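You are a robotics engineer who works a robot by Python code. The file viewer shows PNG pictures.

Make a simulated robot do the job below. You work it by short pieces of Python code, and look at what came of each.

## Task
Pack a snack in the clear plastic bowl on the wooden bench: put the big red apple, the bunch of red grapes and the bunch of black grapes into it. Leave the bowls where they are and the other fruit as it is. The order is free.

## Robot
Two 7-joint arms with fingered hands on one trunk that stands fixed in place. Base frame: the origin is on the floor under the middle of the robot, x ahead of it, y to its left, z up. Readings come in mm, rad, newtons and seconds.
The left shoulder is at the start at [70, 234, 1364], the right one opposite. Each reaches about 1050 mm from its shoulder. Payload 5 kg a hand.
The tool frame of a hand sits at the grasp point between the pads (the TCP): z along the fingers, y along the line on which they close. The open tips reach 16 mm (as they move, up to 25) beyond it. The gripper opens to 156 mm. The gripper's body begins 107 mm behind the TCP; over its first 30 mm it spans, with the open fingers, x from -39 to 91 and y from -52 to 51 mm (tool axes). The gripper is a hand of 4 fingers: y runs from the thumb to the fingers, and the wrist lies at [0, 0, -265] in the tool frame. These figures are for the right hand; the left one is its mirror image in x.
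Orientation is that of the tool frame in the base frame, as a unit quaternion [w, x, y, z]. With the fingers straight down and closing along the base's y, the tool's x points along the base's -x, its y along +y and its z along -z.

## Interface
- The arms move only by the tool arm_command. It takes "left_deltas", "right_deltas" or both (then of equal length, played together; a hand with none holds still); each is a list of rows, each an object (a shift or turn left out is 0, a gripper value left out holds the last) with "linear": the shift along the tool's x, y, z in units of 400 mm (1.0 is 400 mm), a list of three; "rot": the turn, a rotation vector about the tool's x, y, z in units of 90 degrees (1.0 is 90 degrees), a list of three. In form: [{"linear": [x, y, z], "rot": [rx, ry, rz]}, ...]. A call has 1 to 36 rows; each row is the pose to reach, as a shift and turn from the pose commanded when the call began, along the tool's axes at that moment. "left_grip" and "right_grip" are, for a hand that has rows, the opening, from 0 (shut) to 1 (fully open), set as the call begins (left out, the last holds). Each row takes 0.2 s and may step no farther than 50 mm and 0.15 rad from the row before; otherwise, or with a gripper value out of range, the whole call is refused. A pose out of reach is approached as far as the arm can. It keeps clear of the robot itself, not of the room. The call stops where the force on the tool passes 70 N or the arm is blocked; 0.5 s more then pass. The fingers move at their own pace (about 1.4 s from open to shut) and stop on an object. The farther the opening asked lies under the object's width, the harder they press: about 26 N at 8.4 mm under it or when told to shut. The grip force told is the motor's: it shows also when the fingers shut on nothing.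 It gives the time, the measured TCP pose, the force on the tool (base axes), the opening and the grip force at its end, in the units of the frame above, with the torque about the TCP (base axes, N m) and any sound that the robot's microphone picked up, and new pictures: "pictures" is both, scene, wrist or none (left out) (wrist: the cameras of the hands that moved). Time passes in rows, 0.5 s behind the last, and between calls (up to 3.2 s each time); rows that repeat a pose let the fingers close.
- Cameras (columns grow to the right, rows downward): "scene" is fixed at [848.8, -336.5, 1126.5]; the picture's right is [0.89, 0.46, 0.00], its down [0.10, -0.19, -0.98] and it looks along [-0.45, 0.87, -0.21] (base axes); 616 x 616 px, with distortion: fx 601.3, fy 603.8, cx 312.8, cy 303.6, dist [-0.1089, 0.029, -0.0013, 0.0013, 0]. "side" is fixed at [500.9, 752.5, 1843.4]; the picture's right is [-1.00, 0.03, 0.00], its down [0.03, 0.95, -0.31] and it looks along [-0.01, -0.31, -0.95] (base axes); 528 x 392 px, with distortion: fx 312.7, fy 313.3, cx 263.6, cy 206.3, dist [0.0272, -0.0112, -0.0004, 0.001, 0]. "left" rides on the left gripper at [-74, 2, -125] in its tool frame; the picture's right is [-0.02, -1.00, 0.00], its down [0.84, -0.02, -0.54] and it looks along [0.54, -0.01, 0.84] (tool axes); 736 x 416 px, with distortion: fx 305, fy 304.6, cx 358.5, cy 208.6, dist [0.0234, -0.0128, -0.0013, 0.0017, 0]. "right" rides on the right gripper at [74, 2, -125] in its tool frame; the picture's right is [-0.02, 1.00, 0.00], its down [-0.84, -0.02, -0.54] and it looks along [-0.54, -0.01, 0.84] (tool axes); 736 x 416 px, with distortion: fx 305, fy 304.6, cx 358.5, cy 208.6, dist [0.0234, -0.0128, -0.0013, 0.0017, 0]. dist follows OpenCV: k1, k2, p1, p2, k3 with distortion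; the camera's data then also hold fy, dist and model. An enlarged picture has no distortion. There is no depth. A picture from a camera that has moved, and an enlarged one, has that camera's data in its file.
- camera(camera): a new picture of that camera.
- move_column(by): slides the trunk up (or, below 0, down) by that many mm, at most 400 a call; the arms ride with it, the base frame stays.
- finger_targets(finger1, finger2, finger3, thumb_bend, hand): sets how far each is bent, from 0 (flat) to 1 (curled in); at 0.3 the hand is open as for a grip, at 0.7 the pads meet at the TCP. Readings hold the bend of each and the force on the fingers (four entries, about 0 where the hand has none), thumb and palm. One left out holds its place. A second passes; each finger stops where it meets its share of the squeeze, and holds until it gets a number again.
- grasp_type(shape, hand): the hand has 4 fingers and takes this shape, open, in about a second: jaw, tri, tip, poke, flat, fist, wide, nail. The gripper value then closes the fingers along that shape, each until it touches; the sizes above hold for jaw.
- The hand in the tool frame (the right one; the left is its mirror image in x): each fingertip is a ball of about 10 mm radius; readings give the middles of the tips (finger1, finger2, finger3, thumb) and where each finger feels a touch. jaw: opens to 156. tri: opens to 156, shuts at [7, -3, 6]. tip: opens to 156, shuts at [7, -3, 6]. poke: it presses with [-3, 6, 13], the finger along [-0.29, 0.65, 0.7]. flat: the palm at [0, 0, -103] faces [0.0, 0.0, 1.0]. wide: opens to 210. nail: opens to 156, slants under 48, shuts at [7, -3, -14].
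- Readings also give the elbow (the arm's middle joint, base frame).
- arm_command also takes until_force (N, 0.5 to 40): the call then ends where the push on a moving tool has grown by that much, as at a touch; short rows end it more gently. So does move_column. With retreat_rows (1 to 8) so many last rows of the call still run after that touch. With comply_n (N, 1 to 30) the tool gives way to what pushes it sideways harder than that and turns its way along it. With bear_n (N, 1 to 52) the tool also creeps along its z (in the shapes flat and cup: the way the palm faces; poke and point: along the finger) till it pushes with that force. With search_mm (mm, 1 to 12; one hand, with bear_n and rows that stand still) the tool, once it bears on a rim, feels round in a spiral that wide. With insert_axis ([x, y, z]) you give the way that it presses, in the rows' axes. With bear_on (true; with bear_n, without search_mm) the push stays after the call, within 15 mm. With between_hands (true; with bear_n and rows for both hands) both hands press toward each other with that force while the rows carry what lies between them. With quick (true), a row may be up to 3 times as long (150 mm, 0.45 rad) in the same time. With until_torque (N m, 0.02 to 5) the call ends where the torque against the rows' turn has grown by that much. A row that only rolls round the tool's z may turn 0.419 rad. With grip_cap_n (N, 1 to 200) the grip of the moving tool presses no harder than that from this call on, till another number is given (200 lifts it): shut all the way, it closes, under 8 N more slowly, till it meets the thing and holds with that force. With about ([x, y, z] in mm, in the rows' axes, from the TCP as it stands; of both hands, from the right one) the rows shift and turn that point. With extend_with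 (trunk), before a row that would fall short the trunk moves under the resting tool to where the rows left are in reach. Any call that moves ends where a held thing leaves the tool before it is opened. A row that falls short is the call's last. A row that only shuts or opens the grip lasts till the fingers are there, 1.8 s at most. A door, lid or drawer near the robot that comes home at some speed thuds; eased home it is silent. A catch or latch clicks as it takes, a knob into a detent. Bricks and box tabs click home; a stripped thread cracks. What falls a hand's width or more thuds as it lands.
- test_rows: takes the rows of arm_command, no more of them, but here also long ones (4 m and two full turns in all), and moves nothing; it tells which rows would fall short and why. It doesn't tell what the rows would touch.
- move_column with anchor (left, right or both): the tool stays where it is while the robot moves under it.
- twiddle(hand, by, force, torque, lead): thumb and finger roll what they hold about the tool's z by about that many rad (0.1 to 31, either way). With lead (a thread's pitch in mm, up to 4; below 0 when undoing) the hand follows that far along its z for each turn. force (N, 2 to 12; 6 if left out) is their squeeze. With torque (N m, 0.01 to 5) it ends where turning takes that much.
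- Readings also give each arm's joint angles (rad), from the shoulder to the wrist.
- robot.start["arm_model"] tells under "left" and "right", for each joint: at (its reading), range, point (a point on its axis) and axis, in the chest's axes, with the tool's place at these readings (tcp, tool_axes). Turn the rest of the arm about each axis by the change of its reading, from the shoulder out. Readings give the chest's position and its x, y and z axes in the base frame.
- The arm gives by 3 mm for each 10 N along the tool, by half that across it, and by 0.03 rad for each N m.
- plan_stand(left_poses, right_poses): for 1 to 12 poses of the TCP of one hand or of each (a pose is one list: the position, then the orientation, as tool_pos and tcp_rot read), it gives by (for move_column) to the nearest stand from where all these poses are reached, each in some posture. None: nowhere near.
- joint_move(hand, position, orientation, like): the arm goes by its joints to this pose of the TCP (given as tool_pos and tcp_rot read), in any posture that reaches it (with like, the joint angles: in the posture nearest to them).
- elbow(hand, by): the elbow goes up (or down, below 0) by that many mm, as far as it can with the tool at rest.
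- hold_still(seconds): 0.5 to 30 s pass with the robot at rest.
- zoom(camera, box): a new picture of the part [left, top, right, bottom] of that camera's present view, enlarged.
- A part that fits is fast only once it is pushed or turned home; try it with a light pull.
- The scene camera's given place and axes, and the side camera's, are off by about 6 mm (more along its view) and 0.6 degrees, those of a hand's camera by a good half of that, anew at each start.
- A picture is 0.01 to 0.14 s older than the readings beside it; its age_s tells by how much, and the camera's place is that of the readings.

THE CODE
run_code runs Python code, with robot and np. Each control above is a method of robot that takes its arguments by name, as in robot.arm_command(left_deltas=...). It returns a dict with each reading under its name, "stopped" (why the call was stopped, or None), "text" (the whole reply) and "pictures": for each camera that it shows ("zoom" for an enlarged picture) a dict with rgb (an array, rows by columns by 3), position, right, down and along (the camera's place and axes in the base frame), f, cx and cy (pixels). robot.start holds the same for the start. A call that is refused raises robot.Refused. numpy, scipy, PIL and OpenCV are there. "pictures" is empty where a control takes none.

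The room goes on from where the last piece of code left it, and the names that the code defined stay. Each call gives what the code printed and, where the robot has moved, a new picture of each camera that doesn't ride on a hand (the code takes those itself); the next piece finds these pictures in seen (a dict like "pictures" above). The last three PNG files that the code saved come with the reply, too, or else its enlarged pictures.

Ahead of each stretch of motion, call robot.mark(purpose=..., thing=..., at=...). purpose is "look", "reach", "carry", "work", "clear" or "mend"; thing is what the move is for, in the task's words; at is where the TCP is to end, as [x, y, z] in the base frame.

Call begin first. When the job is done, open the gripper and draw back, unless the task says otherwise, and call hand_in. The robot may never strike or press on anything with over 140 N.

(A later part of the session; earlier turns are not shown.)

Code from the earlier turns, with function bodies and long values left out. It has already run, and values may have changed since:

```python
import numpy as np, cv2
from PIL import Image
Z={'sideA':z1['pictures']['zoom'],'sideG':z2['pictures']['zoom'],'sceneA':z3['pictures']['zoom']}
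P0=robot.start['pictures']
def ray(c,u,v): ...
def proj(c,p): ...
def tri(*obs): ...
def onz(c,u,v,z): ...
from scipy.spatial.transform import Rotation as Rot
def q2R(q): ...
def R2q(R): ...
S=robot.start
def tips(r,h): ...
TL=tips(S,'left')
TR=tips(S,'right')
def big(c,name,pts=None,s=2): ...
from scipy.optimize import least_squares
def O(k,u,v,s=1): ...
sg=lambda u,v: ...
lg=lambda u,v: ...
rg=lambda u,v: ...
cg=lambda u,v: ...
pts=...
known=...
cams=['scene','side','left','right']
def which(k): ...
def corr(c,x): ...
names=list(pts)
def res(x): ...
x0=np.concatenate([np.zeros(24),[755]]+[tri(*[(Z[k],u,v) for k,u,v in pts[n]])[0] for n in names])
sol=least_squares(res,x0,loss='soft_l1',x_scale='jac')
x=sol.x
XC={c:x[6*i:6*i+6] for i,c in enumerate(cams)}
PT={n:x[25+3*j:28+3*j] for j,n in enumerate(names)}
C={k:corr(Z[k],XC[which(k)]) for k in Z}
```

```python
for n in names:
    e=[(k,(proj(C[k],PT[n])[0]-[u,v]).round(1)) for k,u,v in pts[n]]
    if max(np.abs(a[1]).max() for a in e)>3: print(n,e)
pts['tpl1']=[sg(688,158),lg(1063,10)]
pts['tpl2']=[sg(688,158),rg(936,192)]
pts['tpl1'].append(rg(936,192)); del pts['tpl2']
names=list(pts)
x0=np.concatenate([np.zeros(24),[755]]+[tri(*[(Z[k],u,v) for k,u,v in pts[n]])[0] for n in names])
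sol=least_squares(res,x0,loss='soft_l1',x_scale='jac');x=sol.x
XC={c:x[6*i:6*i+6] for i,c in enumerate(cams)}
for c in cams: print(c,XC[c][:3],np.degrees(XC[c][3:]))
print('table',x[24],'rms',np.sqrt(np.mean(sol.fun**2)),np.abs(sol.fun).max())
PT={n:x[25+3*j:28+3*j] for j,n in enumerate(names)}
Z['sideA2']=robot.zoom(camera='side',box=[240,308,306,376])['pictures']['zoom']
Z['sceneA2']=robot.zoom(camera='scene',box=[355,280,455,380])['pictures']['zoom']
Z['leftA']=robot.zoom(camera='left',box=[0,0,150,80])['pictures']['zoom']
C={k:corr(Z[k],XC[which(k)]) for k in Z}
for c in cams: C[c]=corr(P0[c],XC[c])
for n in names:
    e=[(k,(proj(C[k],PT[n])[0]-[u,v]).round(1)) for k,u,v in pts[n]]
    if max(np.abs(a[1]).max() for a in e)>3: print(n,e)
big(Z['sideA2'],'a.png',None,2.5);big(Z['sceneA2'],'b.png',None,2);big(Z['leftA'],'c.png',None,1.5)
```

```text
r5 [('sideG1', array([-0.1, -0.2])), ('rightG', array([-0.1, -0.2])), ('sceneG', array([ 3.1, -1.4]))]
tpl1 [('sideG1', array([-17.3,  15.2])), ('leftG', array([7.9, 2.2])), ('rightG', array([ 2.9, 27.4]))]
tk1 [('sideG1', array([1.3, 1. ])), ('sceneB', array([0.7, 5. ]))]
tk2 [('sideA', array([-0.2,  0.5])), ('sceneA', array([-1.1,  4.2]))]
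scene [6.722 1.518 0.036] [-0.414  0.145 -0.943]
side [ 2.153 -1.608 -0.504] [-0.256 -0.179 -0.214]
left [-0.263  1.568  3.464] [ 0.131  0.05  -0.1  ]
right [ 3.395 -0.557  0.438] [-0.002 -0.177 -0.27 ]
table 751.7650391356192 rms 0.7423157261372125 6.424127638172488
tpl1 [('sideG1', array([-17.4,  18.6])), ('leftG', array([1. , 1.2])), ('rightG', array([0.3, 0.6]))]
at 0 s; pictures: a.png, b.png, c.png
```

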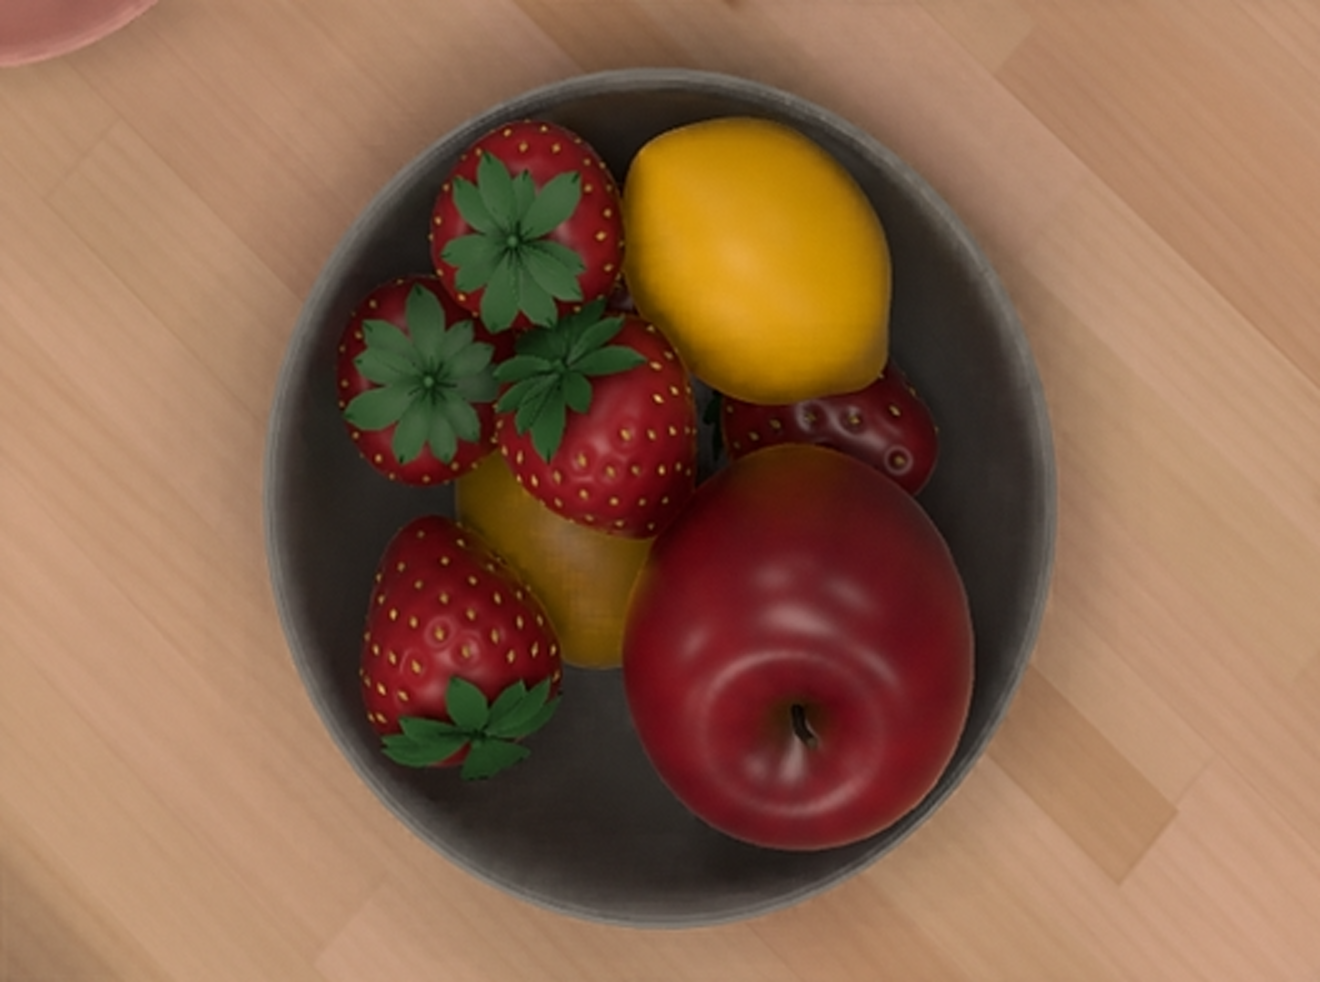

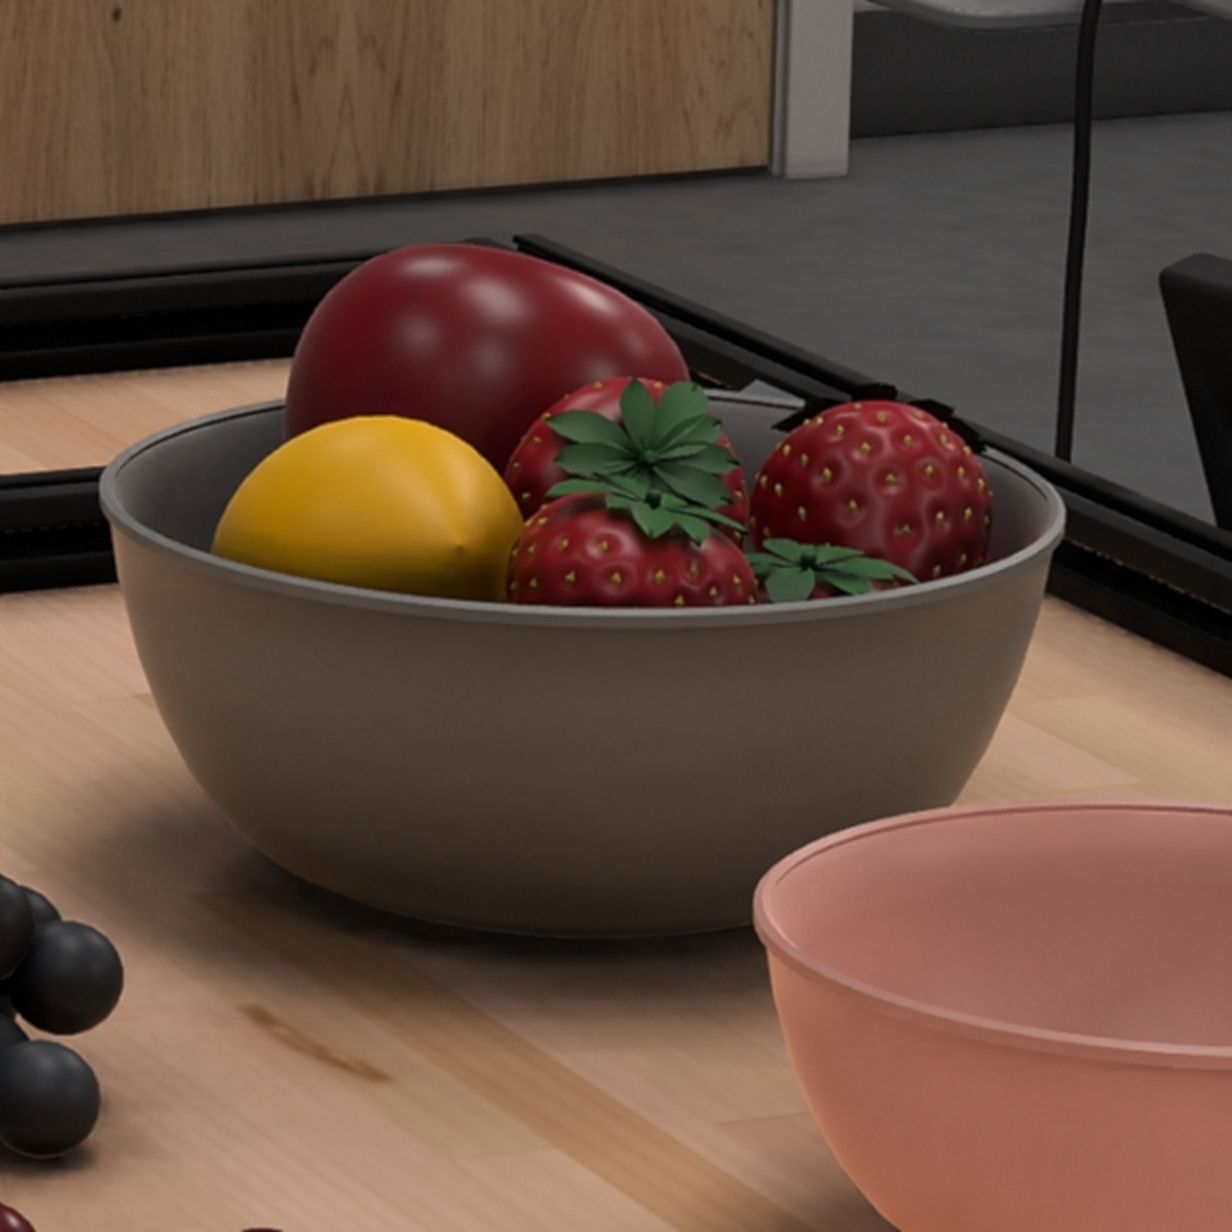

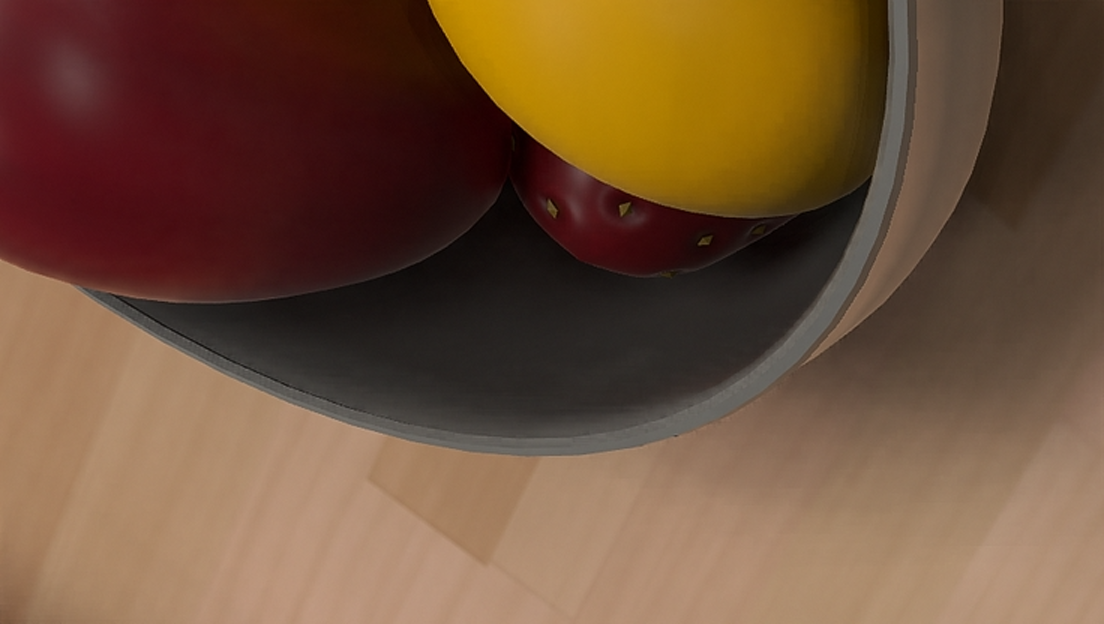

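```python
sa=lambda u,v:O('sideA2',u,v,2.5); ca=lambda u,v:O('sceneA2',u,v,2); la=lambda u,v:O('leftA',u,v,1.5)
pts['tpl1']=[sg(645,205),lg(1063,10),rg(936,192)]
pts['tpl3']=[sa(1177,812),la(488,565)]
pts['tpl4']=[sa(1122,884),la(368,483)]
pts['st1']=[sa(513,241),ca(654,497)]
pts['st2']=[sa(428,381),ca(808,549)]
pts['st3']=[sa(563,369),ca(648,456)]
names=list(pts)
x0=np.concatenate([np.zeros(24),[755]]+[tri(*[(Z[k],u,v) for k,u,v in pts[n]])[0] for n in names])
sol=least_squares(res,x0,loss='soft_l1',x_scale='jac');x=sol.x
XC={c:x[6*i:6*i+6] for i,c in enumerate(cams)}
for c in cams: print(c,XC[c][:3],np.degrees(XC[c][3:]))
print('table',x[24],'rms',np.sqrt(np.mean(sol.fun**2)),np.abs(sol.fun).max())
PT={n:x[25+3*j:28+3*j] for j,n in enumerate(names)}
C={k:corr(Z[k],XC[which(k)]) for k in Z}
for c in cams: C[c]=corr(P0[c],XC[c])
for n in names:
    e=[(k,(proj(C[k],PT[n])[0]-[u,v]).round(1)) for k,u,v in pts[n]]
    print(n,PT[n].round(1), e if max(np.abs(a[1]).max() for a in e)>3 else '')
def fit_sphere(obs,c0,r0):
    R=[ray(C[k],u,v) for k,u,v in obs]
    f=lambda p:[np.linalg.norm(np.cross(p[:3]-o,d))-p[3] for o,d in R]
    s=least_squares(f,list(c0)+[r0]);return s.x.round(1),np.round(s.fun,1)
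apple_obs=[sa(*p) for p in [(800,444),(730,463),(680,517),(640,580),(623,660),(640,735),(700,810),(800,850),(900,822),(955,745),(974,660),(955,570),(900,485)]]+[ca(*p) for p in [(285,420),(297,350),(345,280),(440,243),(540,260),(630,300),(688,372)]]+[la(*p) for p in [(0,260),(100,292),(210,302),(350,282),(450,240),(512,170)]]
print('apple',fit_sphere(apple_obs,[455,874,820],38))
lem=[sa(*p) for p in [(740,117),(645,145),(623,220),(650,320),(770,404),(880,380),(891,290),(850,180)]]+[ca(*p) for p in [(212,550),(260,462),(380,416),(480,452),(523,520)]]
print('lemon',fit_sphere(lem,[458,800,815],28))
s3=[sa(*p) for p in [(630,537),(695,480),(690,380),(640,317),(497,440),(545,505)]]+[ca(*p) for p in [(505,480),(545,412),(630,377),(748,500)]]
print('straw mid',fit_sphere(s3,[490,830,815],20))
s4=[sa(*p) for p in [(432,517),(380,590),(360,680),(400,760),(563,670),(510,565)]]+[ca(*p) for p in [(750,510),(790,432),(880,400),(965,445),(992,520)]]
print('straw far',fit_sphere(s4,[520,870,815],20))
def fit_circle(obs,c0,r0):
    R=[ray(C[k],u,v) for k,u,v in obs]
    def f(p):
        out=[]
        for o,d in R:
            q=o+d*(p[2]-o[2])/d[2]; n=(q-p[:3]);L=np.linalg.norm(n);n/=L
            out.append((L-p[3])*np.sqrt(1-(d@n)**2))
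        return out
    s=least_squares(f,list(c0)+[r0]);return s.x.round(1),np.round(s.fun,1)
rim=[sa(*p) for p in [(660,68),(264,500),(1057,500),(660,928),(390,183),(930,183),(380,797),(945,797)]]+[ca(*p) for p in [(99,485),(1066,512),(640,617),(300,585),(900,597),(250,405),(750,392)]]+[la(*p) for p in [(540,455),(300,405),(760,390),(905,130)]]
print('rim',fit_circle(rim,[481,845,817],85))
pk=[O('sideG',*p) for p in [(75,225),(151,300),(75,383),(0,305)]]+[O('sceneA',*p) for p in [(364,403),(520,361),(580,466)]]
print('pink',fit_circle(pk,[620,680,800],60))
```

```text
scene [ 6.593  1.647 -0.176] [-0.406  0.155 -0.946]
side [ 2.498 -1.4   -0.594] [-0.271 -0.159 -0.226]
left [-0.213  1.422  3.025] [ 0.172  0.055 -0.062]
right [ 3.402 -0.505  0.396] [-0.001 -0.177 -0.266]
table 751.4805179450545 rms 0.3268615694001911 1.8919001546919545
bstem [402.8 603.6 769.8] 
bstem2 [417.6 611.8 773.4] 
ba [437.4 633.4 773.1] 
bb [446.8 643.8 761.3] 
bc [454.5 665.3 761. ] 
bd [425.6 648.8 774.6] 
be [434.  666.5 772.7] 
bf [418.2 666.8 781.4] 
bg [436.4 683.3 781.1] 
bh [420.6 690.5 781.4] 
bi [404.8 693.8 785.6] 
bj [449.4 689.8 772.6] 
bk [389.9 673.4 762.1] 
bl [385.1 694.9 761.3] 
r1 [512.3 489.2 762. ] 
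r2 [541.8 501.5 761.8] 
rstem [557.6 514.9 766.2] 
r3 [498.5 512.2 775.1] 
r4 [474.2 531.1 773.2] 
r5 [464.4 539.8 761.8] 
r6 [530.2 512.8 781.5] 
tpl1 [463.2 511.1 751.5] 
tk1 [621.  453.3 751.5] 
tk2 [474.4 734.1 751.5] 
tpl3 [371.2 916.4 751.5] 
tpl4 [384.5 930.8 751.5] 
st1 [510.1 793.4 832.9] 
st2 [528.7 820.5 819.8] 
st3 [500.9 818.3 833.4] 
apple (array([454. , 873.7, 817.4,  36.7]), array([ 1.5,  0.5, -2.4, -1.8, -0.3,  0.1, -0.1,  0.5,  0.8, -0.9, -1.2,
       -1.5,  0.4, -1.5,  0.5,  1.9,  0.7, -1.6,  0.3,  1.7,  0.9,  0.2,
       -1.2, -1.7,  0.6,  3.4]))
lemon (array([459.1, 800.3, 809.9,  29. ]), array([ 0.2,  4. ,  0.3, -3.8, -1.2,  5.4, -0.1, -2.9, -1.7, -0.7,  0.4,
        0.8, -0.8]))
straw mid (array([493.3, 829.8, 821.4,  21.1]), array([ 1.1,  1. , -0.7,  1.1,  0.5, -1.9, -1.2, -0.7,  0.8,  0. ]))
straw far (array([524.4, 872.9, 811.2,  21.5]), array([ 4.3, -1.9, -1. ,  1.7,  0.6, -2. , -0.9, -0.3,  0.4, -0.1, -0.8]))
rim (array([481.5, 842.2, 819.9,  81.9]), array([-0.2, -0.2,  0.1,  0.1, -0.6,  0.2, -0.3, -0.3, -0.2,  0.2,  0.3,
        0.1,  0.6,  0.1,  1.1, -0.1, -0.3,  0. ,  0.5]))
pink (array([621.7, 693.7, 803.2,  61.7]), array([ 0.5, -0. ,  0.4, -0.4, -0.4, -0.2, -0.1]))
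at 0 s; pictures: none, as the robot has not moved
```

```python
Z['sidePL']=robot.zoom(camera='side',box=[340,130,528,392])['pictures']['zoom']
Z['sidePR']=robot.zoom(camera='side',box=[140,0,340,180])['pictures']['zoom']
Z['scenePL']=robot.zoom(camera='scene',box=[0,0,360,360])['pictures']['zoom']
for k in ('sidePL','sidePR','scenePL'): C[k]=corr(Z[k],XC[which(k)])
big(Z['sidePL'],'a.png',None,2.5);big(Z['sidePR'],'b.png',None,2.5);big(Z['scenePL'],'c.png',None,2)
```

```text
at 0 s; pictures: a.png, b.png, c.png
```

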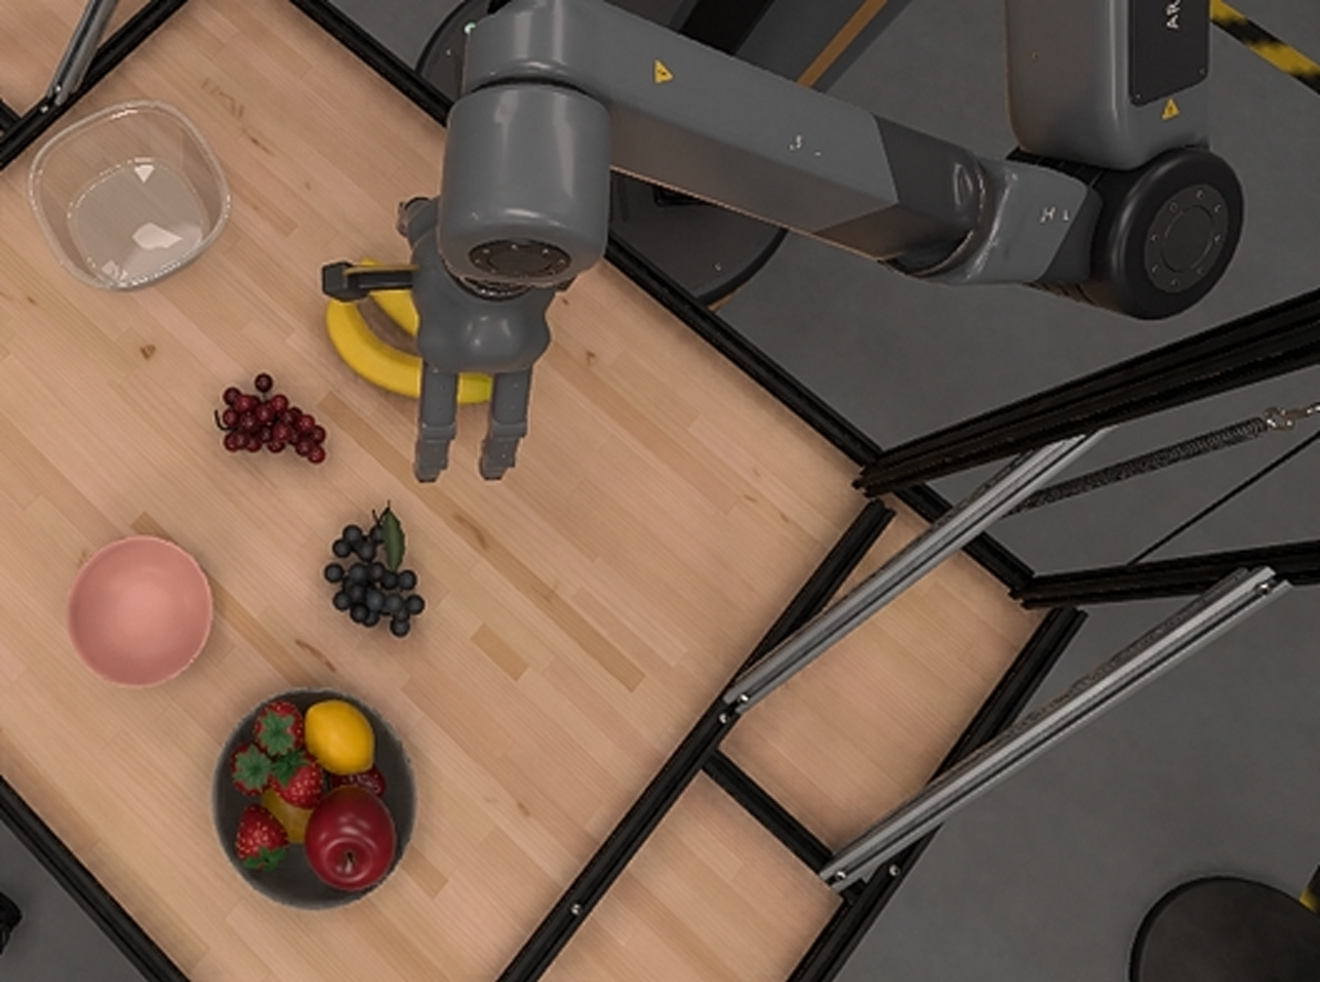

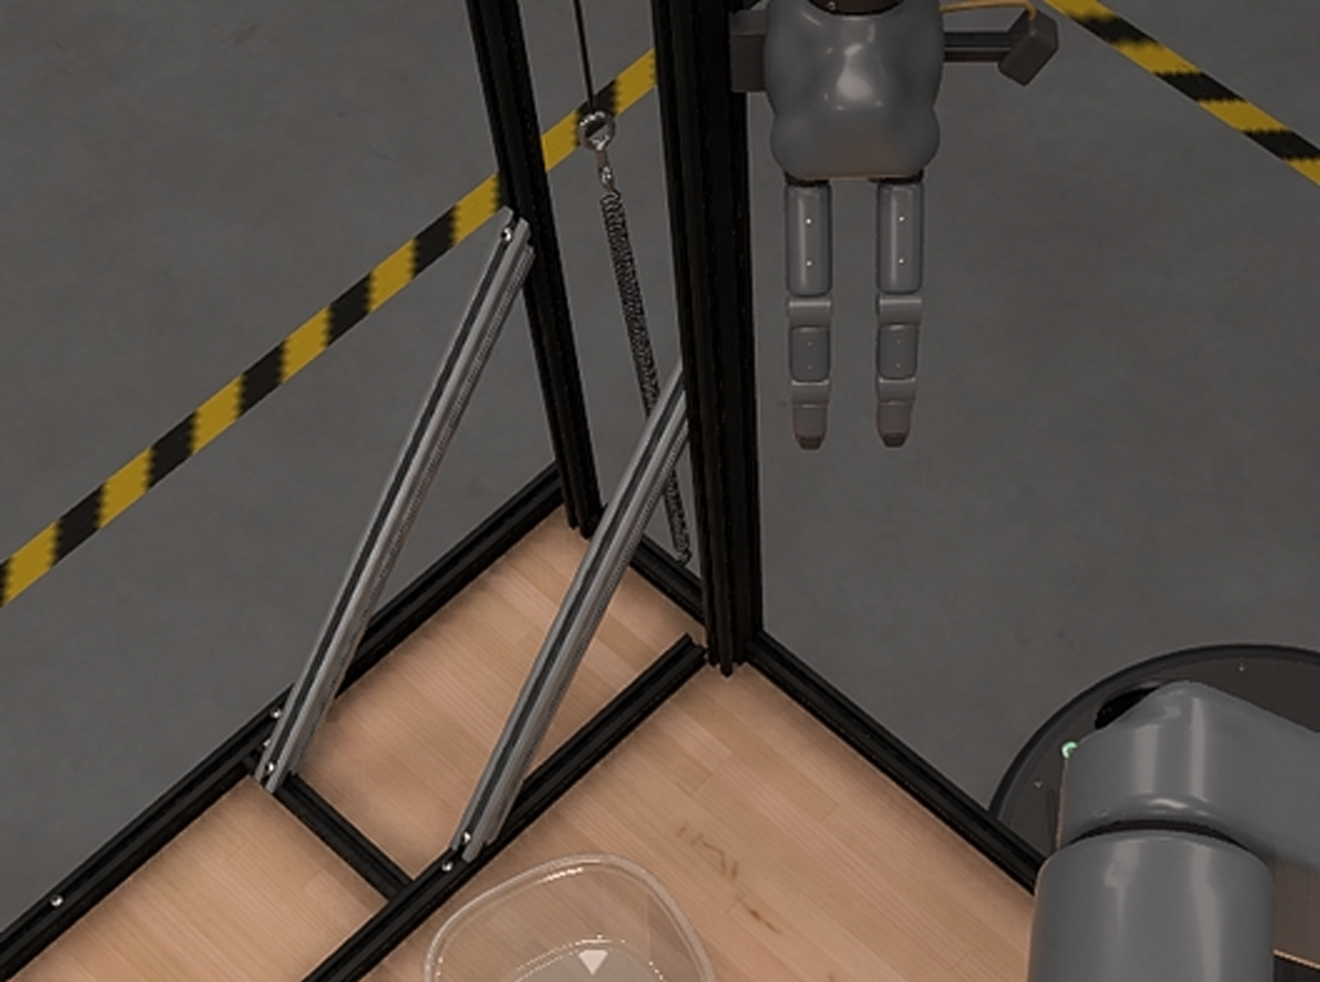

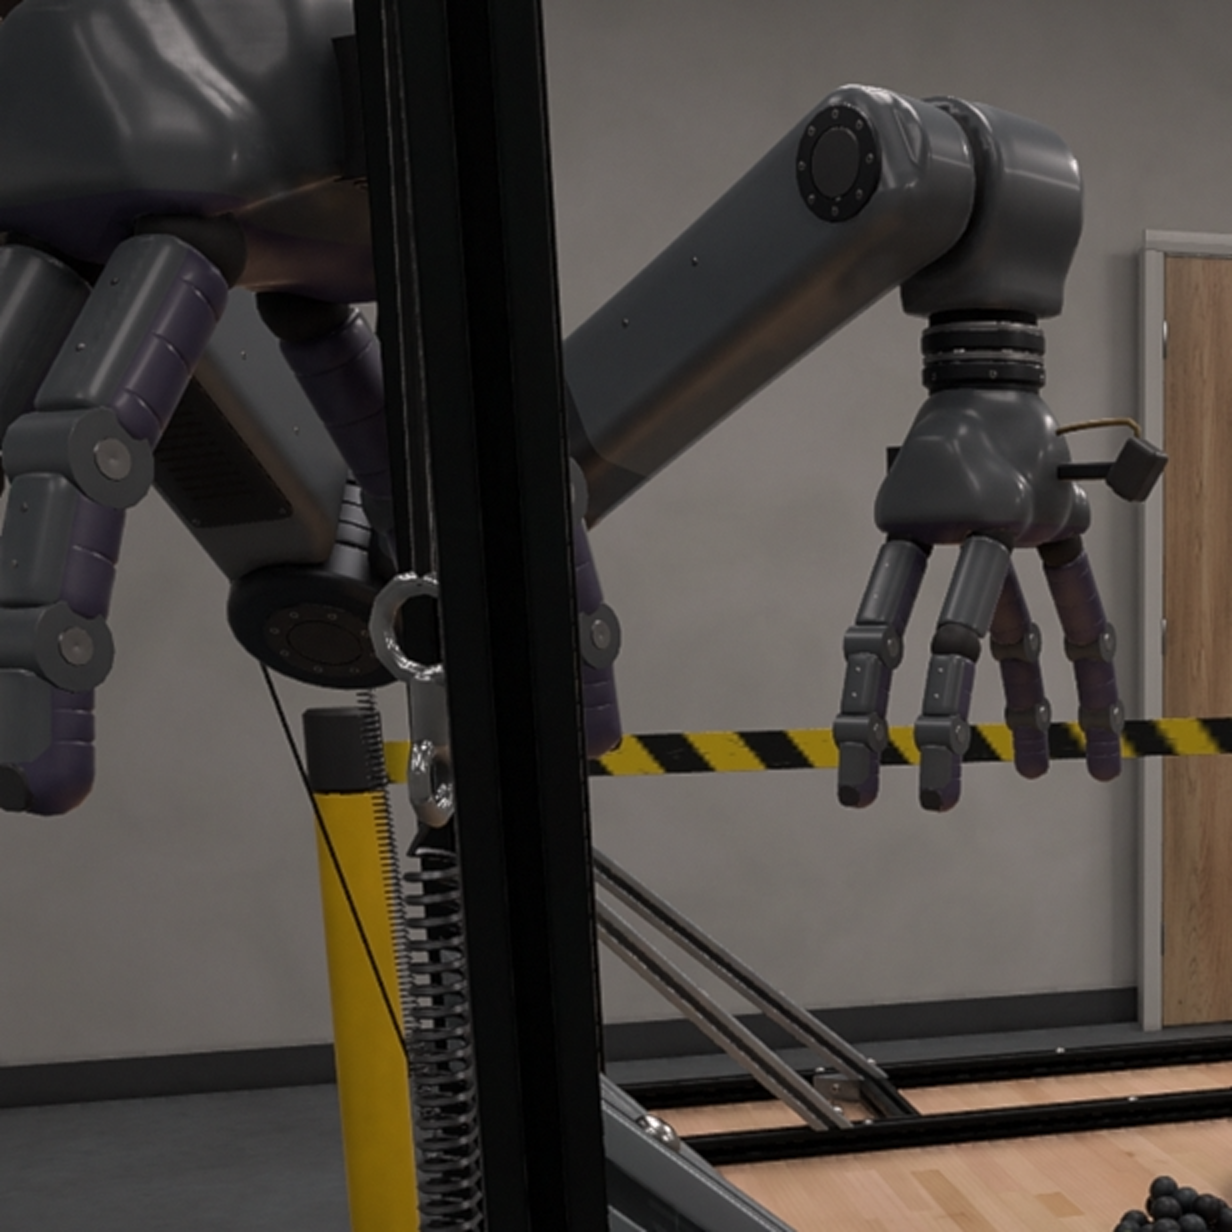

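```python
def oz(k,u,v,z,s=1): return onz(C[k],(u+.5)/s-.5,(v+.5)/s-.5,z)
ZT=751.5
print('L post base corners',oz('sidePL',853,484,ZT,2.5),oz('sidePL',868,498,ZT,2.5),oz('sidePL',866,468,ZT+20,2.5))
for z in (1000,1100,1150,1200): print(' L post at right edge',z,oz('sidePL',1319,289,z,2.5),oz('sidePL',1319,362,z,2.5))
print('L post from left cam',oz('left',320,293,ZT), )
print('L post2',oz('sidePL',1012,595,ZT,2.5),oz('sidePL',1025,607,ZT,2.5))
print('L brace foot',oz('sidePL',735,703,ZT+25,2.5), [oz('sidePL',1085,432,z,2.5) for z in (950,980,1000)])
print('R post',oz('sidePR',727,674,ZT,2.5),oz('sidePR',708,660,ZT,2.5),oz('sidePR',748,662,ZT,2.5),oz('sidePR',762,630,ZT+20,2.5))
for z in (1200,1250,1300): print(' R post top edge',z,oz('sidePR',652,0,z,2.5),oz('sidePR',742,0,z,2.5))
print('R post2',oz('sidePR',585,535,ZT,2.5))
print('R brace foot',oz('sidePR',470,852,ZT+25,2.5),[oz('sidePR',690,385,z,2.5) for z in (930,950,980)])
print('front edge',oz('sidePR',1030,893,ZT,2.5),oz('sidePL',610,262,ZT,2.5))
print('R post via right cam', oz('right',350,113,ZT+20),oz('right',368,120,ZT))
Z['sideB2']=robot.zoom(camera='side',box=[190,148,258,214])['pictures']['zoom']
Z['sceneB2']=robot.zoom(camera='scene',box=[310,365,470,525])['pictures']['zoom']
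for k in ('sideB2','sceneB2'): C[k]=corr(Z[k],XC[which(k)])
big(Z['sideB2'],'a.png',None,2.5);big(Z['sceneB2'],'b.png',None,2)
```

```text
L post base corners [-26.1 600.7 751.5] [-37.4 613.9 751.5] [-30.8 589.5 771.5]
 L post at right edge 1000 [-280.   502.2 1000. ] [-262.7  557.9 1000. ]
 L post at right edge 1100 [-187.1  531.7 1100. ] [-171.8  580.8 1100. ]
 L post at right edge 1150 [-140.6  546.5 1150. ] [-126.4  592.3 1150. ]
 L post at right edge 1200 [ -94.1  561.3 1200. ] [ -80.9  603.8 1200. ]
L post from left cam [-30.7 604.1 751.5]
L post2 [-149.5  703.9  751.5] [-158.7  714.6  751.5]
L brace foot [120.4 785.4 776.5] [array([-113.5,  594.8,  950. ]), array([-92.8, 600. , 980. ]), array([ -79. ,  603.5, 1000. ])]
R post [528.9  43.9 751.5] [542.5  31.6 751.5] [513.4  34.4 751.5] [502.4  21.2 771.5]
 R post top edge 1200 [ 547.2  -53.8 1200. ] [ 502.4  -52.1 1200. ]
 R post top edge 1250 [ 543.8    8.8 1250. ] [ 502.4   10.4 1250. ]
 R post top edge 1300 [ 540.4   71.5 1300. ] [ 502.5   72.9 1300. ]
R post2 [632.6 -79.9 751.5]
R brace foot [707.6 194.4 776.5] [array([543.9, -56.8, 930. ]), array([543. , -39.1, 950. ]), array([541.7, -12.5, 980. ])]
front edge [322.2 226.8 751.5] [170.9 377.4 751.5]
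R post via right cam [507.7  16.2 771.5] [524.9  42.8 751.5]
at 0 s; pictures: a.png, b.png
```

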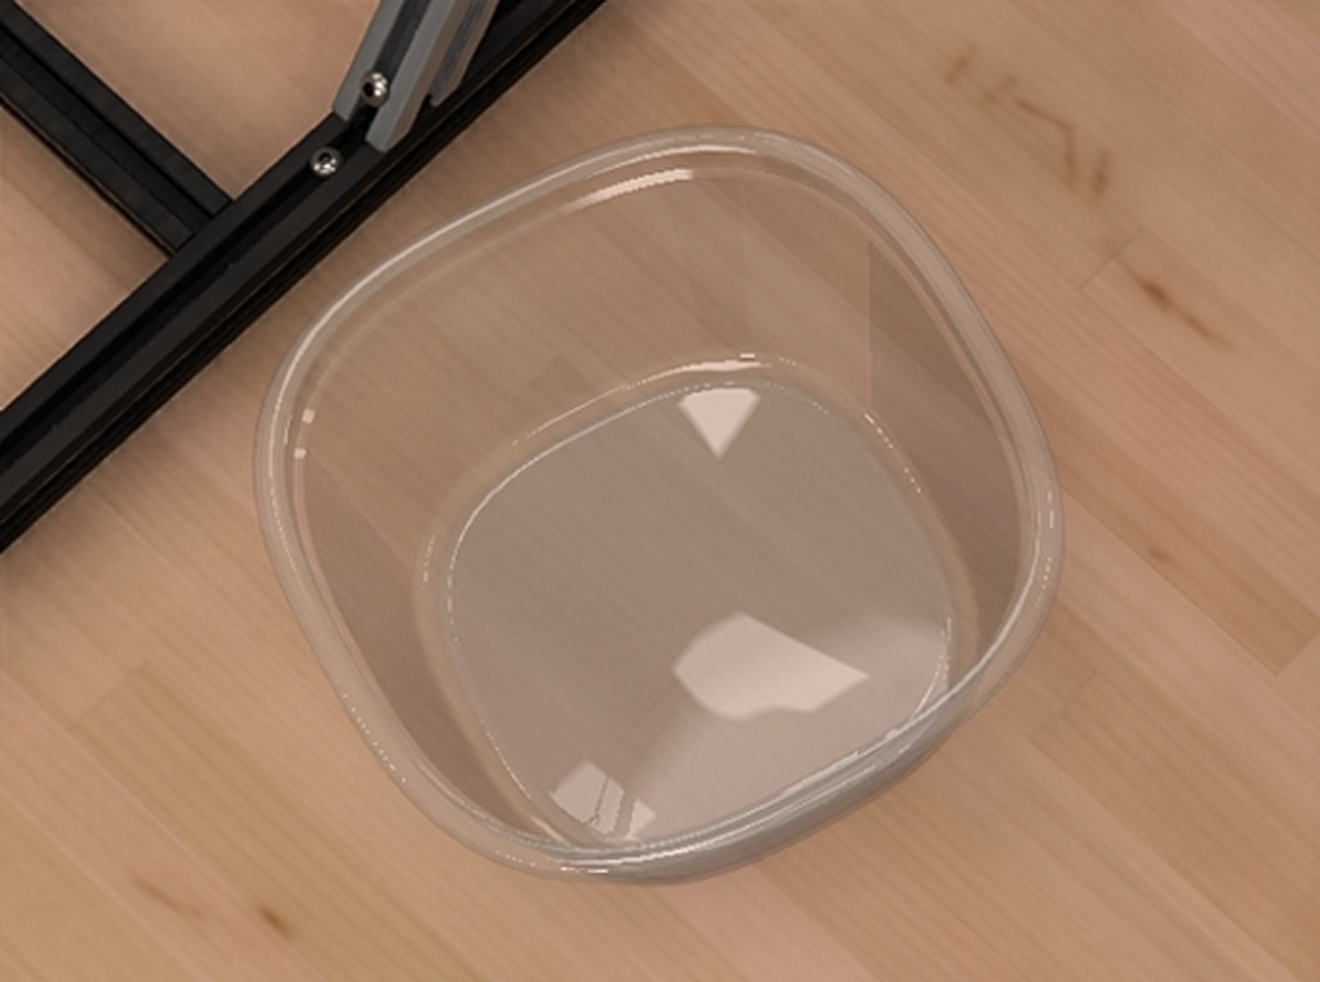

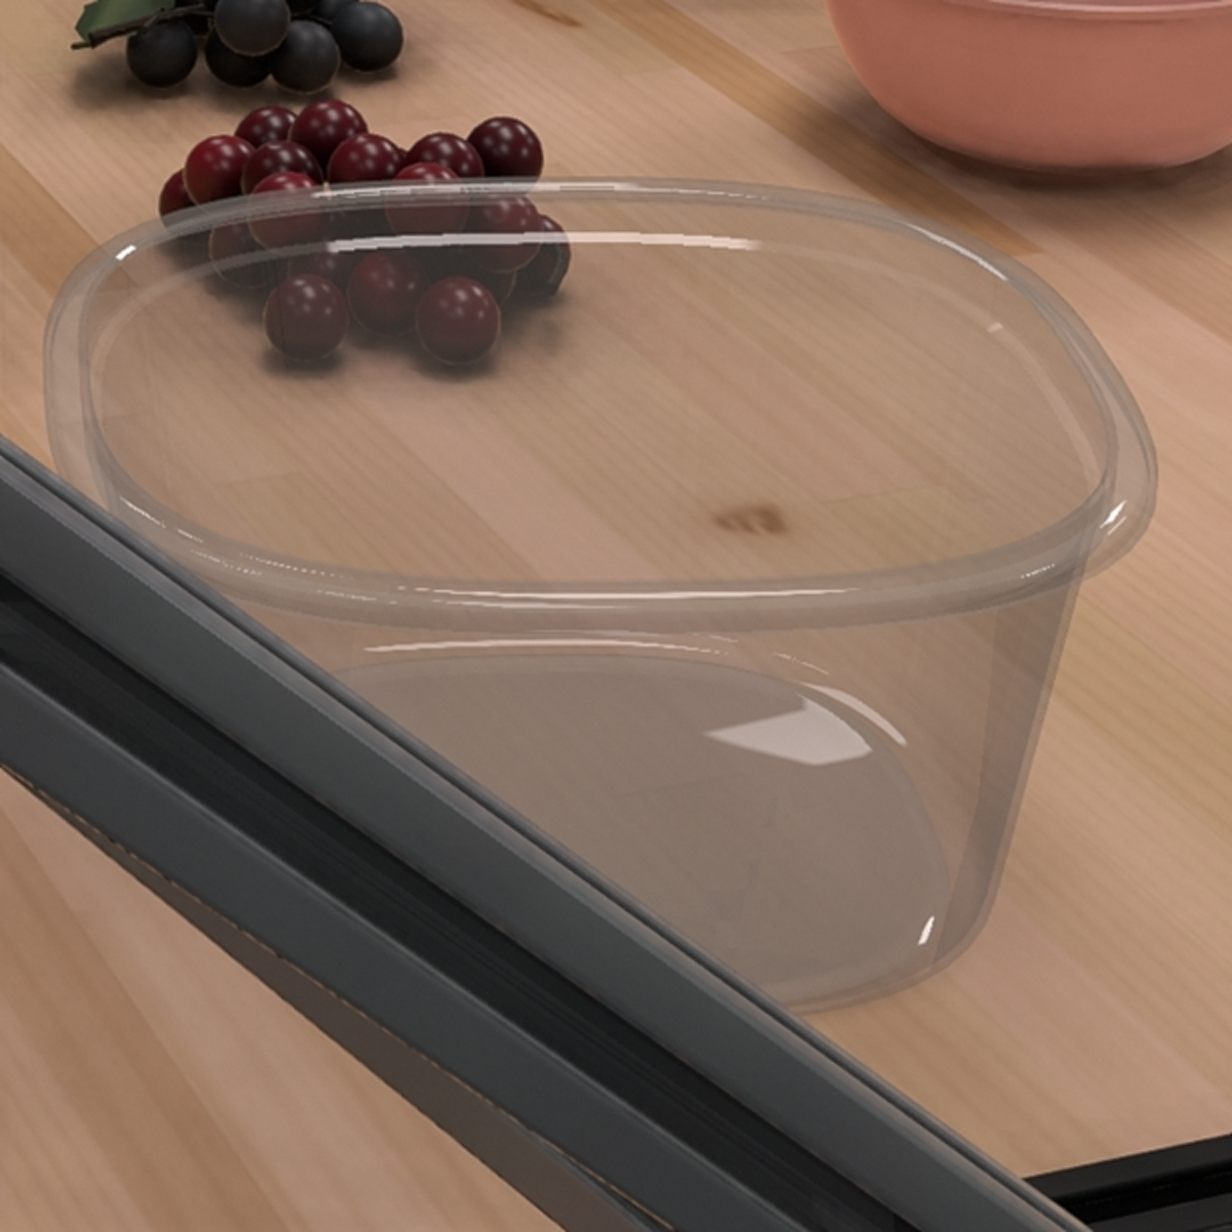

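```python
sb=lambda u,v:O('sideB2',u,v,2.5); cb=lambda u,v:O('sceneB2',u,v,2)
def fit_sq(obs,p0,fixz=None):
    R=[ray(C[k],u,v) for k,u,v in obs]
    def f(p):
        out=[]
        for o,d in R:
            q=o+d*(p[2]-o[2])/d[2]-p[:3]
            c,s=np.cos(p[5]),np.sin(p[5]);a=c*q[0]+s*q[1];b=-s*q[0]+c*q[1]
            g=(abs(a/p[3])**p[6]+abs(b/p[4])**p[6])**(1/p[6]);L=np.linalg.norm(q);n=q/L
            out.append((g-1)*L*np.sqrt(1-(d@n)**2))
        if fixz: out.append(5*(p[2]-fixz))
        return out
    s=least_squares(f,p0);return s.x.round(2),np.round(s.fun,1)
rim=[sb(*p) for p in [(720,124),(560,163),(400,232),(290,335),(252,460),(280,590),(345,735),(440,840),(580,882),(960,730),(1045,615),(1065,520),(1025,390),(950,240),(850,152)]]+[cb(*p) for p in [(44,350),(85,265),(200,207),(400,182),(620,177),(850,196),(1020,262),(1130,385),(1158,470),(1110,565),(900,617),(620,632),(350,618)]]
print(fit_sq(rim,[632,323,830,85,85,.45,3]))
fl=[sb(*p) for p in [(740,383),(600,422),(480,505),(446,590),(480,720),(560,825),(950,640),(915,520),(840,420)]]+[cb(*p) for p in [(400,665),(580,655),(750,675),(880,750),(945,880)]]
print(fit_sq(fl,[632,323,755,55,55,.45,3]))
inner=[sb(*p) for p in [(720,155),(560,192),(400,258),(310,345),(285,450),(310,580),(375,720),(460,815),(580,850),(960,685),(1030,530),(990,390),(920,250),(840,180)]]
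print(fit_sq(inner,[632,323,830,85,85,.45,3],830))
# all grapes, from the side picture
red=[(481,133,0),(385,176,0),(422,198,2),(447,200,0),(529,197,1),(484,231,2),(381,240,1),(436,257,2),(556,241,1),(574,236,0),(610,258,1),(645,293,0),(642,354,0),(606,330,2),(578,300,0),(540,285,2),(490,292,1),(519,322,0),(448,319,0),(409,310,2),(386,318,0)]
blk=[(753,599,1),(721,642,0),(780,635,0),(835,600,0),(797,652,1),(697,717,0),(771,717,1),(828,714,2),(866,740,0),(922,738,0),(747,752,0),(767,776,2),(723,803,1),(825,801,2),(882,809,2),(944,815,0),(902,843,1),(899,884,0),(857,822,0),(775,841,1),(806,853,0)]
hz={0:761.5,1:773,2:782}
RG=np.array([oz('sideG1',u,v,hz[h],2.5) for u,v,h in red]);BG=np.array([oz('sideG1',u,v,hz[h],2.5) for u,v,h in blk])
for G in (RG,BG):
    m=G.mean(0);w,V=np.linalg.eigh(np.cov((G-m)[:,:2].T));a=V[:,1]
    print('mean',m,'axis deg',np.degrees(np.arctan2(a[1],a[0])),'along',np.ptp((G-m)[:,:2]@a),'across',np.ptp((G-m)[:,:2]@V[:,0]))
print('grape r',28/2.5/C['sideG1']['f']*np.dot(RG[0]-C['side']['position'],C['side']['along']),30.5/2.5/C['sideG1']['f']*np.dot(BG[0]-C['side']['position'],C['side']['along']))
print(RG,BG)
```

```text
(array([631.06, 321.97, 833.64,  88.96,  89.68,   0.41,   2.74]), array([-0.4, -1.1, -0.1, -0.7, -0.1,  0.1,  0.7,  0.5,  0.2, -1.1, -1.5,
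        0.4, -0.2,  1.3,  0.4, -0.4, -0.2,  0.3,  0.3,  1.3,  2. , -0.7,
       -0.7, -0.6,  0.8, -0.3,  1. ,  1.6]))
(array([630.51, 322.53, 754.13,  59.52,  59.76,   0.48,   2.59]), array([ 0.1, -0.3,  0.1, -0.1,  0.3,  0.3, -0.5,  0.1,  0.4, -0.1,  0.4,
        0.3, -0.8,  0. ]))
(array([632.  , 319.98, 830.  ,  82.01,  81.64,   0.38,   2.88]), array([-0.8, -0.4,  0.9,  0.4, -0.6,  0.1, -0.5,  0.1,  1.2, -1.3,  0.2,
        0. ,  0.7, -0.2,  0. ]))
mean [506.729 530.438 770.095] axis deg 156.93905226283343 along 92.14854002350884 across 63.446620429878905
mean [421.79  675.719 768.69 ] axis deg 119.86679976075615 along 88.8314686306675 across 59.963592836135135
grape r 8.558289617713605 8.856743864927633
[[512.3 488.7 761.5]
 [541.9 501.1 761.5]
 [530.3 513.  782. ]
 [523.2 509.2 761.5]
 [498.3 511.7 773. ]
 [512.1 523.6 782. ]
 [543.1 523.4 773. ]
 [526.6 531.  782. ]
 [490.7 525.5 773. ]
 [485.1 521.7 761.5]
 [474.8 531.2 773. ]
 [464.3 539.9 761.5]
 [466.1 558.3 761.5]
 [477.1 554.5 782. ]
 [484.6 541.3 761.5]
 [496.  540.4 782. ]
 [510.9 540.2 773. ]
 [502.6 547.4 761.5]
 [523.9 545.7 761.5]
 [534.9 546.6 782. ]
 [542.5 544.8 761.5]] [[437.3 633.  773. ]
 [446.6 643.8 761.5]
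 [429.3 642.3 761.5]
 [412.6 632.8 761.5]
 [425.4 648.5 773. ]
 [454.7 664.9 761.5]
 [433.9 666.5 773. ]
 [418.2 667.  782. ]
 [406.  673.1 761.5]
 [389.8 673.  761.5]
 [440.7 675.3 761.5]
 [436.6 683.5 782. ]
 [448.9 690.  773. ]
 [420.5 690.9 782. ]
 [404.5 693.7 782. ]
 [384.9 694.8 761.5]
 [398.6 702.7 773. ]
 [399.1 713.5 761.5]
 [410.1 695.9 761.5]
 [434.7 700.9 773. ]
 [425.2 704.  761.5]]
at 0 s; pictures: none, as the robot has not moved
```

```python
AM=robot.start['arm_model']['left']
def fk(q,chest):
    T=np.eye(4);out=[]
    for i in range(7):
        p=np.array(AM['point'][i]);a=np.array(AM['axis'][i]);a=a/np.linalg.norm(a)
        out.append(T[:3,:3]@p+T[:3,3]+chest)
        R=Rot.from_rotvec(a*(q[i]-AM['at'][i])).as_matrix();M=np.eye(4);M[:3,:3]=R;M[:3,3]=p-R@p;T=T@M
    return T[:3,:3]@np.array(AM['tcp'])+T[:3,3]+chest, T[:3,:3]@np.array(AM['tool_axes']).T, np.array(out)
LO,HI=np.array(AM['range']).T
def ik(p,R,q0,chest,w=1.0):
    def f(q):
        pp,RR,_=fk(q,chest)
        return np.concatenate([(pp-p),300*Rot.from_matrix(RR@R.T).as_rotvec(),w*(q-q0)])
    s=least_squares(f,np.clip(q0,LO+1e-3,HI-1e-3),bounds=(LO,HI));return s.x,np.linalg.norm(s.fun[:6])
def ori(yaw_y,tilt_y=0,tilt_x=0):
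    # fingers down, closing line at yaw_y degrees; tilt_y>0 leans the fingers toward the tool's +x
    a=np.radians(yaw_y);y=np.array([np.cos(a),np.sin(a),0]);z=np.array([0,0,-1.]);x=np.cross(y,z)
    return np.stack([x,y,z],1)@Rot.from_euler('y',tilt_y,degrees=True).as_matrix()@Rot.from_euler('x',tilt_x,degrees=True).as_matrix()
CMD=[np.array(S['left_tool_pos'],float),q2R(S['left_tcp_rot'])]
def to_rows(poses,base=None):
    p0,R0=base or CMD
    return [{'linear':[float(v) for v in R0.T@(p-p0)/400],'rot':[float(v) for v in Rot.from_matrix(R0.T@R).as_rotvec()/(np.pi/2)]} for p,R in poses]
def bez(ctrl,R0,R1,step=38,rstep=0.12,ease=(True,True),rspan=(0,1),n=None):
    ctrl=np.array(ctrl,float);t=np.linspace(0,1,400)[:,None];P=[c+0*t for c in ctrl]
    while len(P)>1: P=[(1-t)*a+t*b for a,b in zip(P[:-1],P[1:])]
    P=P[0];s=np.r_[0,np.cumsum(np.linalg.norm(np.diff(P,axis=0),axis=1))];L=s[-1]
    rv=Rot.from_matrix(R0.T@R1).as_rotvec()
    def mk(n):
        v=np.ones(n)
        if ease[0] and n>3: v[0]=.35;v[1]=.7
        if ease[1] and n>3: v[-1]=min(v[-1],.3);v[-2]=min(v[-2],.65)
        u=np.cumsum(v)/v.sum();out=[]
        for k in u:
            r=np.clip((k-rspan[0])/(rspan[1]-rspan[0]),0,1);r=.5*r+.5*(3*r*r-2*r**3)
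            out.append((np.array([np.interp(k*L,s,P[:,i]) for i in range(3)]),R0@Rot.from_rotvec(rv*r).as_matrix()))
        return out
    if n: return mk(n)
    for n in range(1,60):
        o=mk(n);a=[(ctrl[0],R0)]+o
        if all(np.linalg.norm(b[0]-c[0])<=step and Rot.from_matrix(b[1].T@c[1]).magnitude()<=rstep for b,c in zip(a[:-1],a[1:])): return o
AP=np.array([454.0,873.7,817.6]);rad=np.array([-0.657,0.753,0]);up=np.array([0,0,1.])
RA=ori(41.1,22)
tipA=AP-6*rad+1*up
pA=tipA-RA@np.array([-22,0,15.])
preA=pA-RA[:,2]*95
print(RA,pA,preA)
print(robot.plan_stand(left_poses=[list(map(float,pA))+R2q(RA),list(map(float,preA))+R2q(RA),[631,322,805]+R2q(ori(41)),[507,530,780]+R2q(ori(67))])['text'])
POST=np.array([-45,600.])
for dz in (0,-100,-140,-180):
    chest=np.array(S['chest position'])+[0,0,dz]
    p0=CMD[0]+[0,0,dz]
    path=bez([p0,p0+[90,60,15],preA+[10,-120,10],preA],CMD[1],RA)+bez([preA,pA],RA,RA,step=25)
    q=np.array(S['left_joint angles']);E=[];err=0
    for p,R in path:
        q,e=ik(p,R,q,chest);err=max(err,e);E.append(fk(q,chest)[2][3])
    E=np.array(E);print(dz,'err',round(err,1),'q',q,'min post dist',np.linalg.norm(E[:,:2]-POST,axis=1).min().round(),'elbow',E[::3].round().tolist())
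r=robot.test_rows(left_deltas=to_rows(bez([CMD[0],preA],CMD[1],RA)+[(pA,RA)]));print(r['text'])
```

```text
[[-0.61   0.754 -0.246]
 [ 0.699  0.657  0.282]
 [ 0.375  0.    -0.927]] [448.227 880.319 840.749] [471.621 853.501 928.832]
by: -200.0
0 err 0.0 q [ 0.645  0.947 -0.572  0.567  0.767 -1.332  0.254] min post dist 94.0 elbow [[-10.0, 507.0, 1156.0], [46.0, 552.0, 1215.0], [100.0, 567.0, 1253.0], [157.0, 547.0, 1229.0], [182.0, 537.0, 1225.0], [205.0, 519.0, 1209.0]]
-100 err 0.0 q [ 0.496  1.143 -0.45   0.922  0.853 -1.534  0.329] min post dist 94.0 elbow [[-10.0, 507.0, 1056.0], [48.0, 555.0, 1120.0], [97.0, 579.0, 1198.0], [147.0, 563.0, 1167.0], [164.0, 557.0, 1162.0], [166.0, 551.0, 1145.0]]
-140 err 0.0 q [-1.09   1.927  0.362  1.038  1.762 -1.186  0.454] min post dist 94.0 elbow [[-10.0, 507.0, 1016.0], [50.0, 556.0, 1083.0], [96.0, 584.0, 1202.0], [157.0, 569.0, 1285.0], [178.0, 563.0, 1285.0], [193.0, 561.0, 1267.0]]
-180 err 0.0 q [-0.94   1.88   0.339  1.087  1.68  -1.278  0.454] min post dist 94.0 elbow [[-10.0, 507.0, 976.0], [51.0, 557.0, 1045.0], [95.0, 585.0, 1163.0], [147.0, 572.0, 1246.0], [167.0, 566.0, 1250.0], [175.0, 566.0, 1234.0]]
every row is in reach
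left fingertips at the last pose, as now bent (base frame): [[525.0, 924.0, 826.0], [498.0, 955.0, 842.0], [366.0, 839.0, 842.0], [392.0, 808.0, 826.0]]
at 0 s; pictures: scene, side
```

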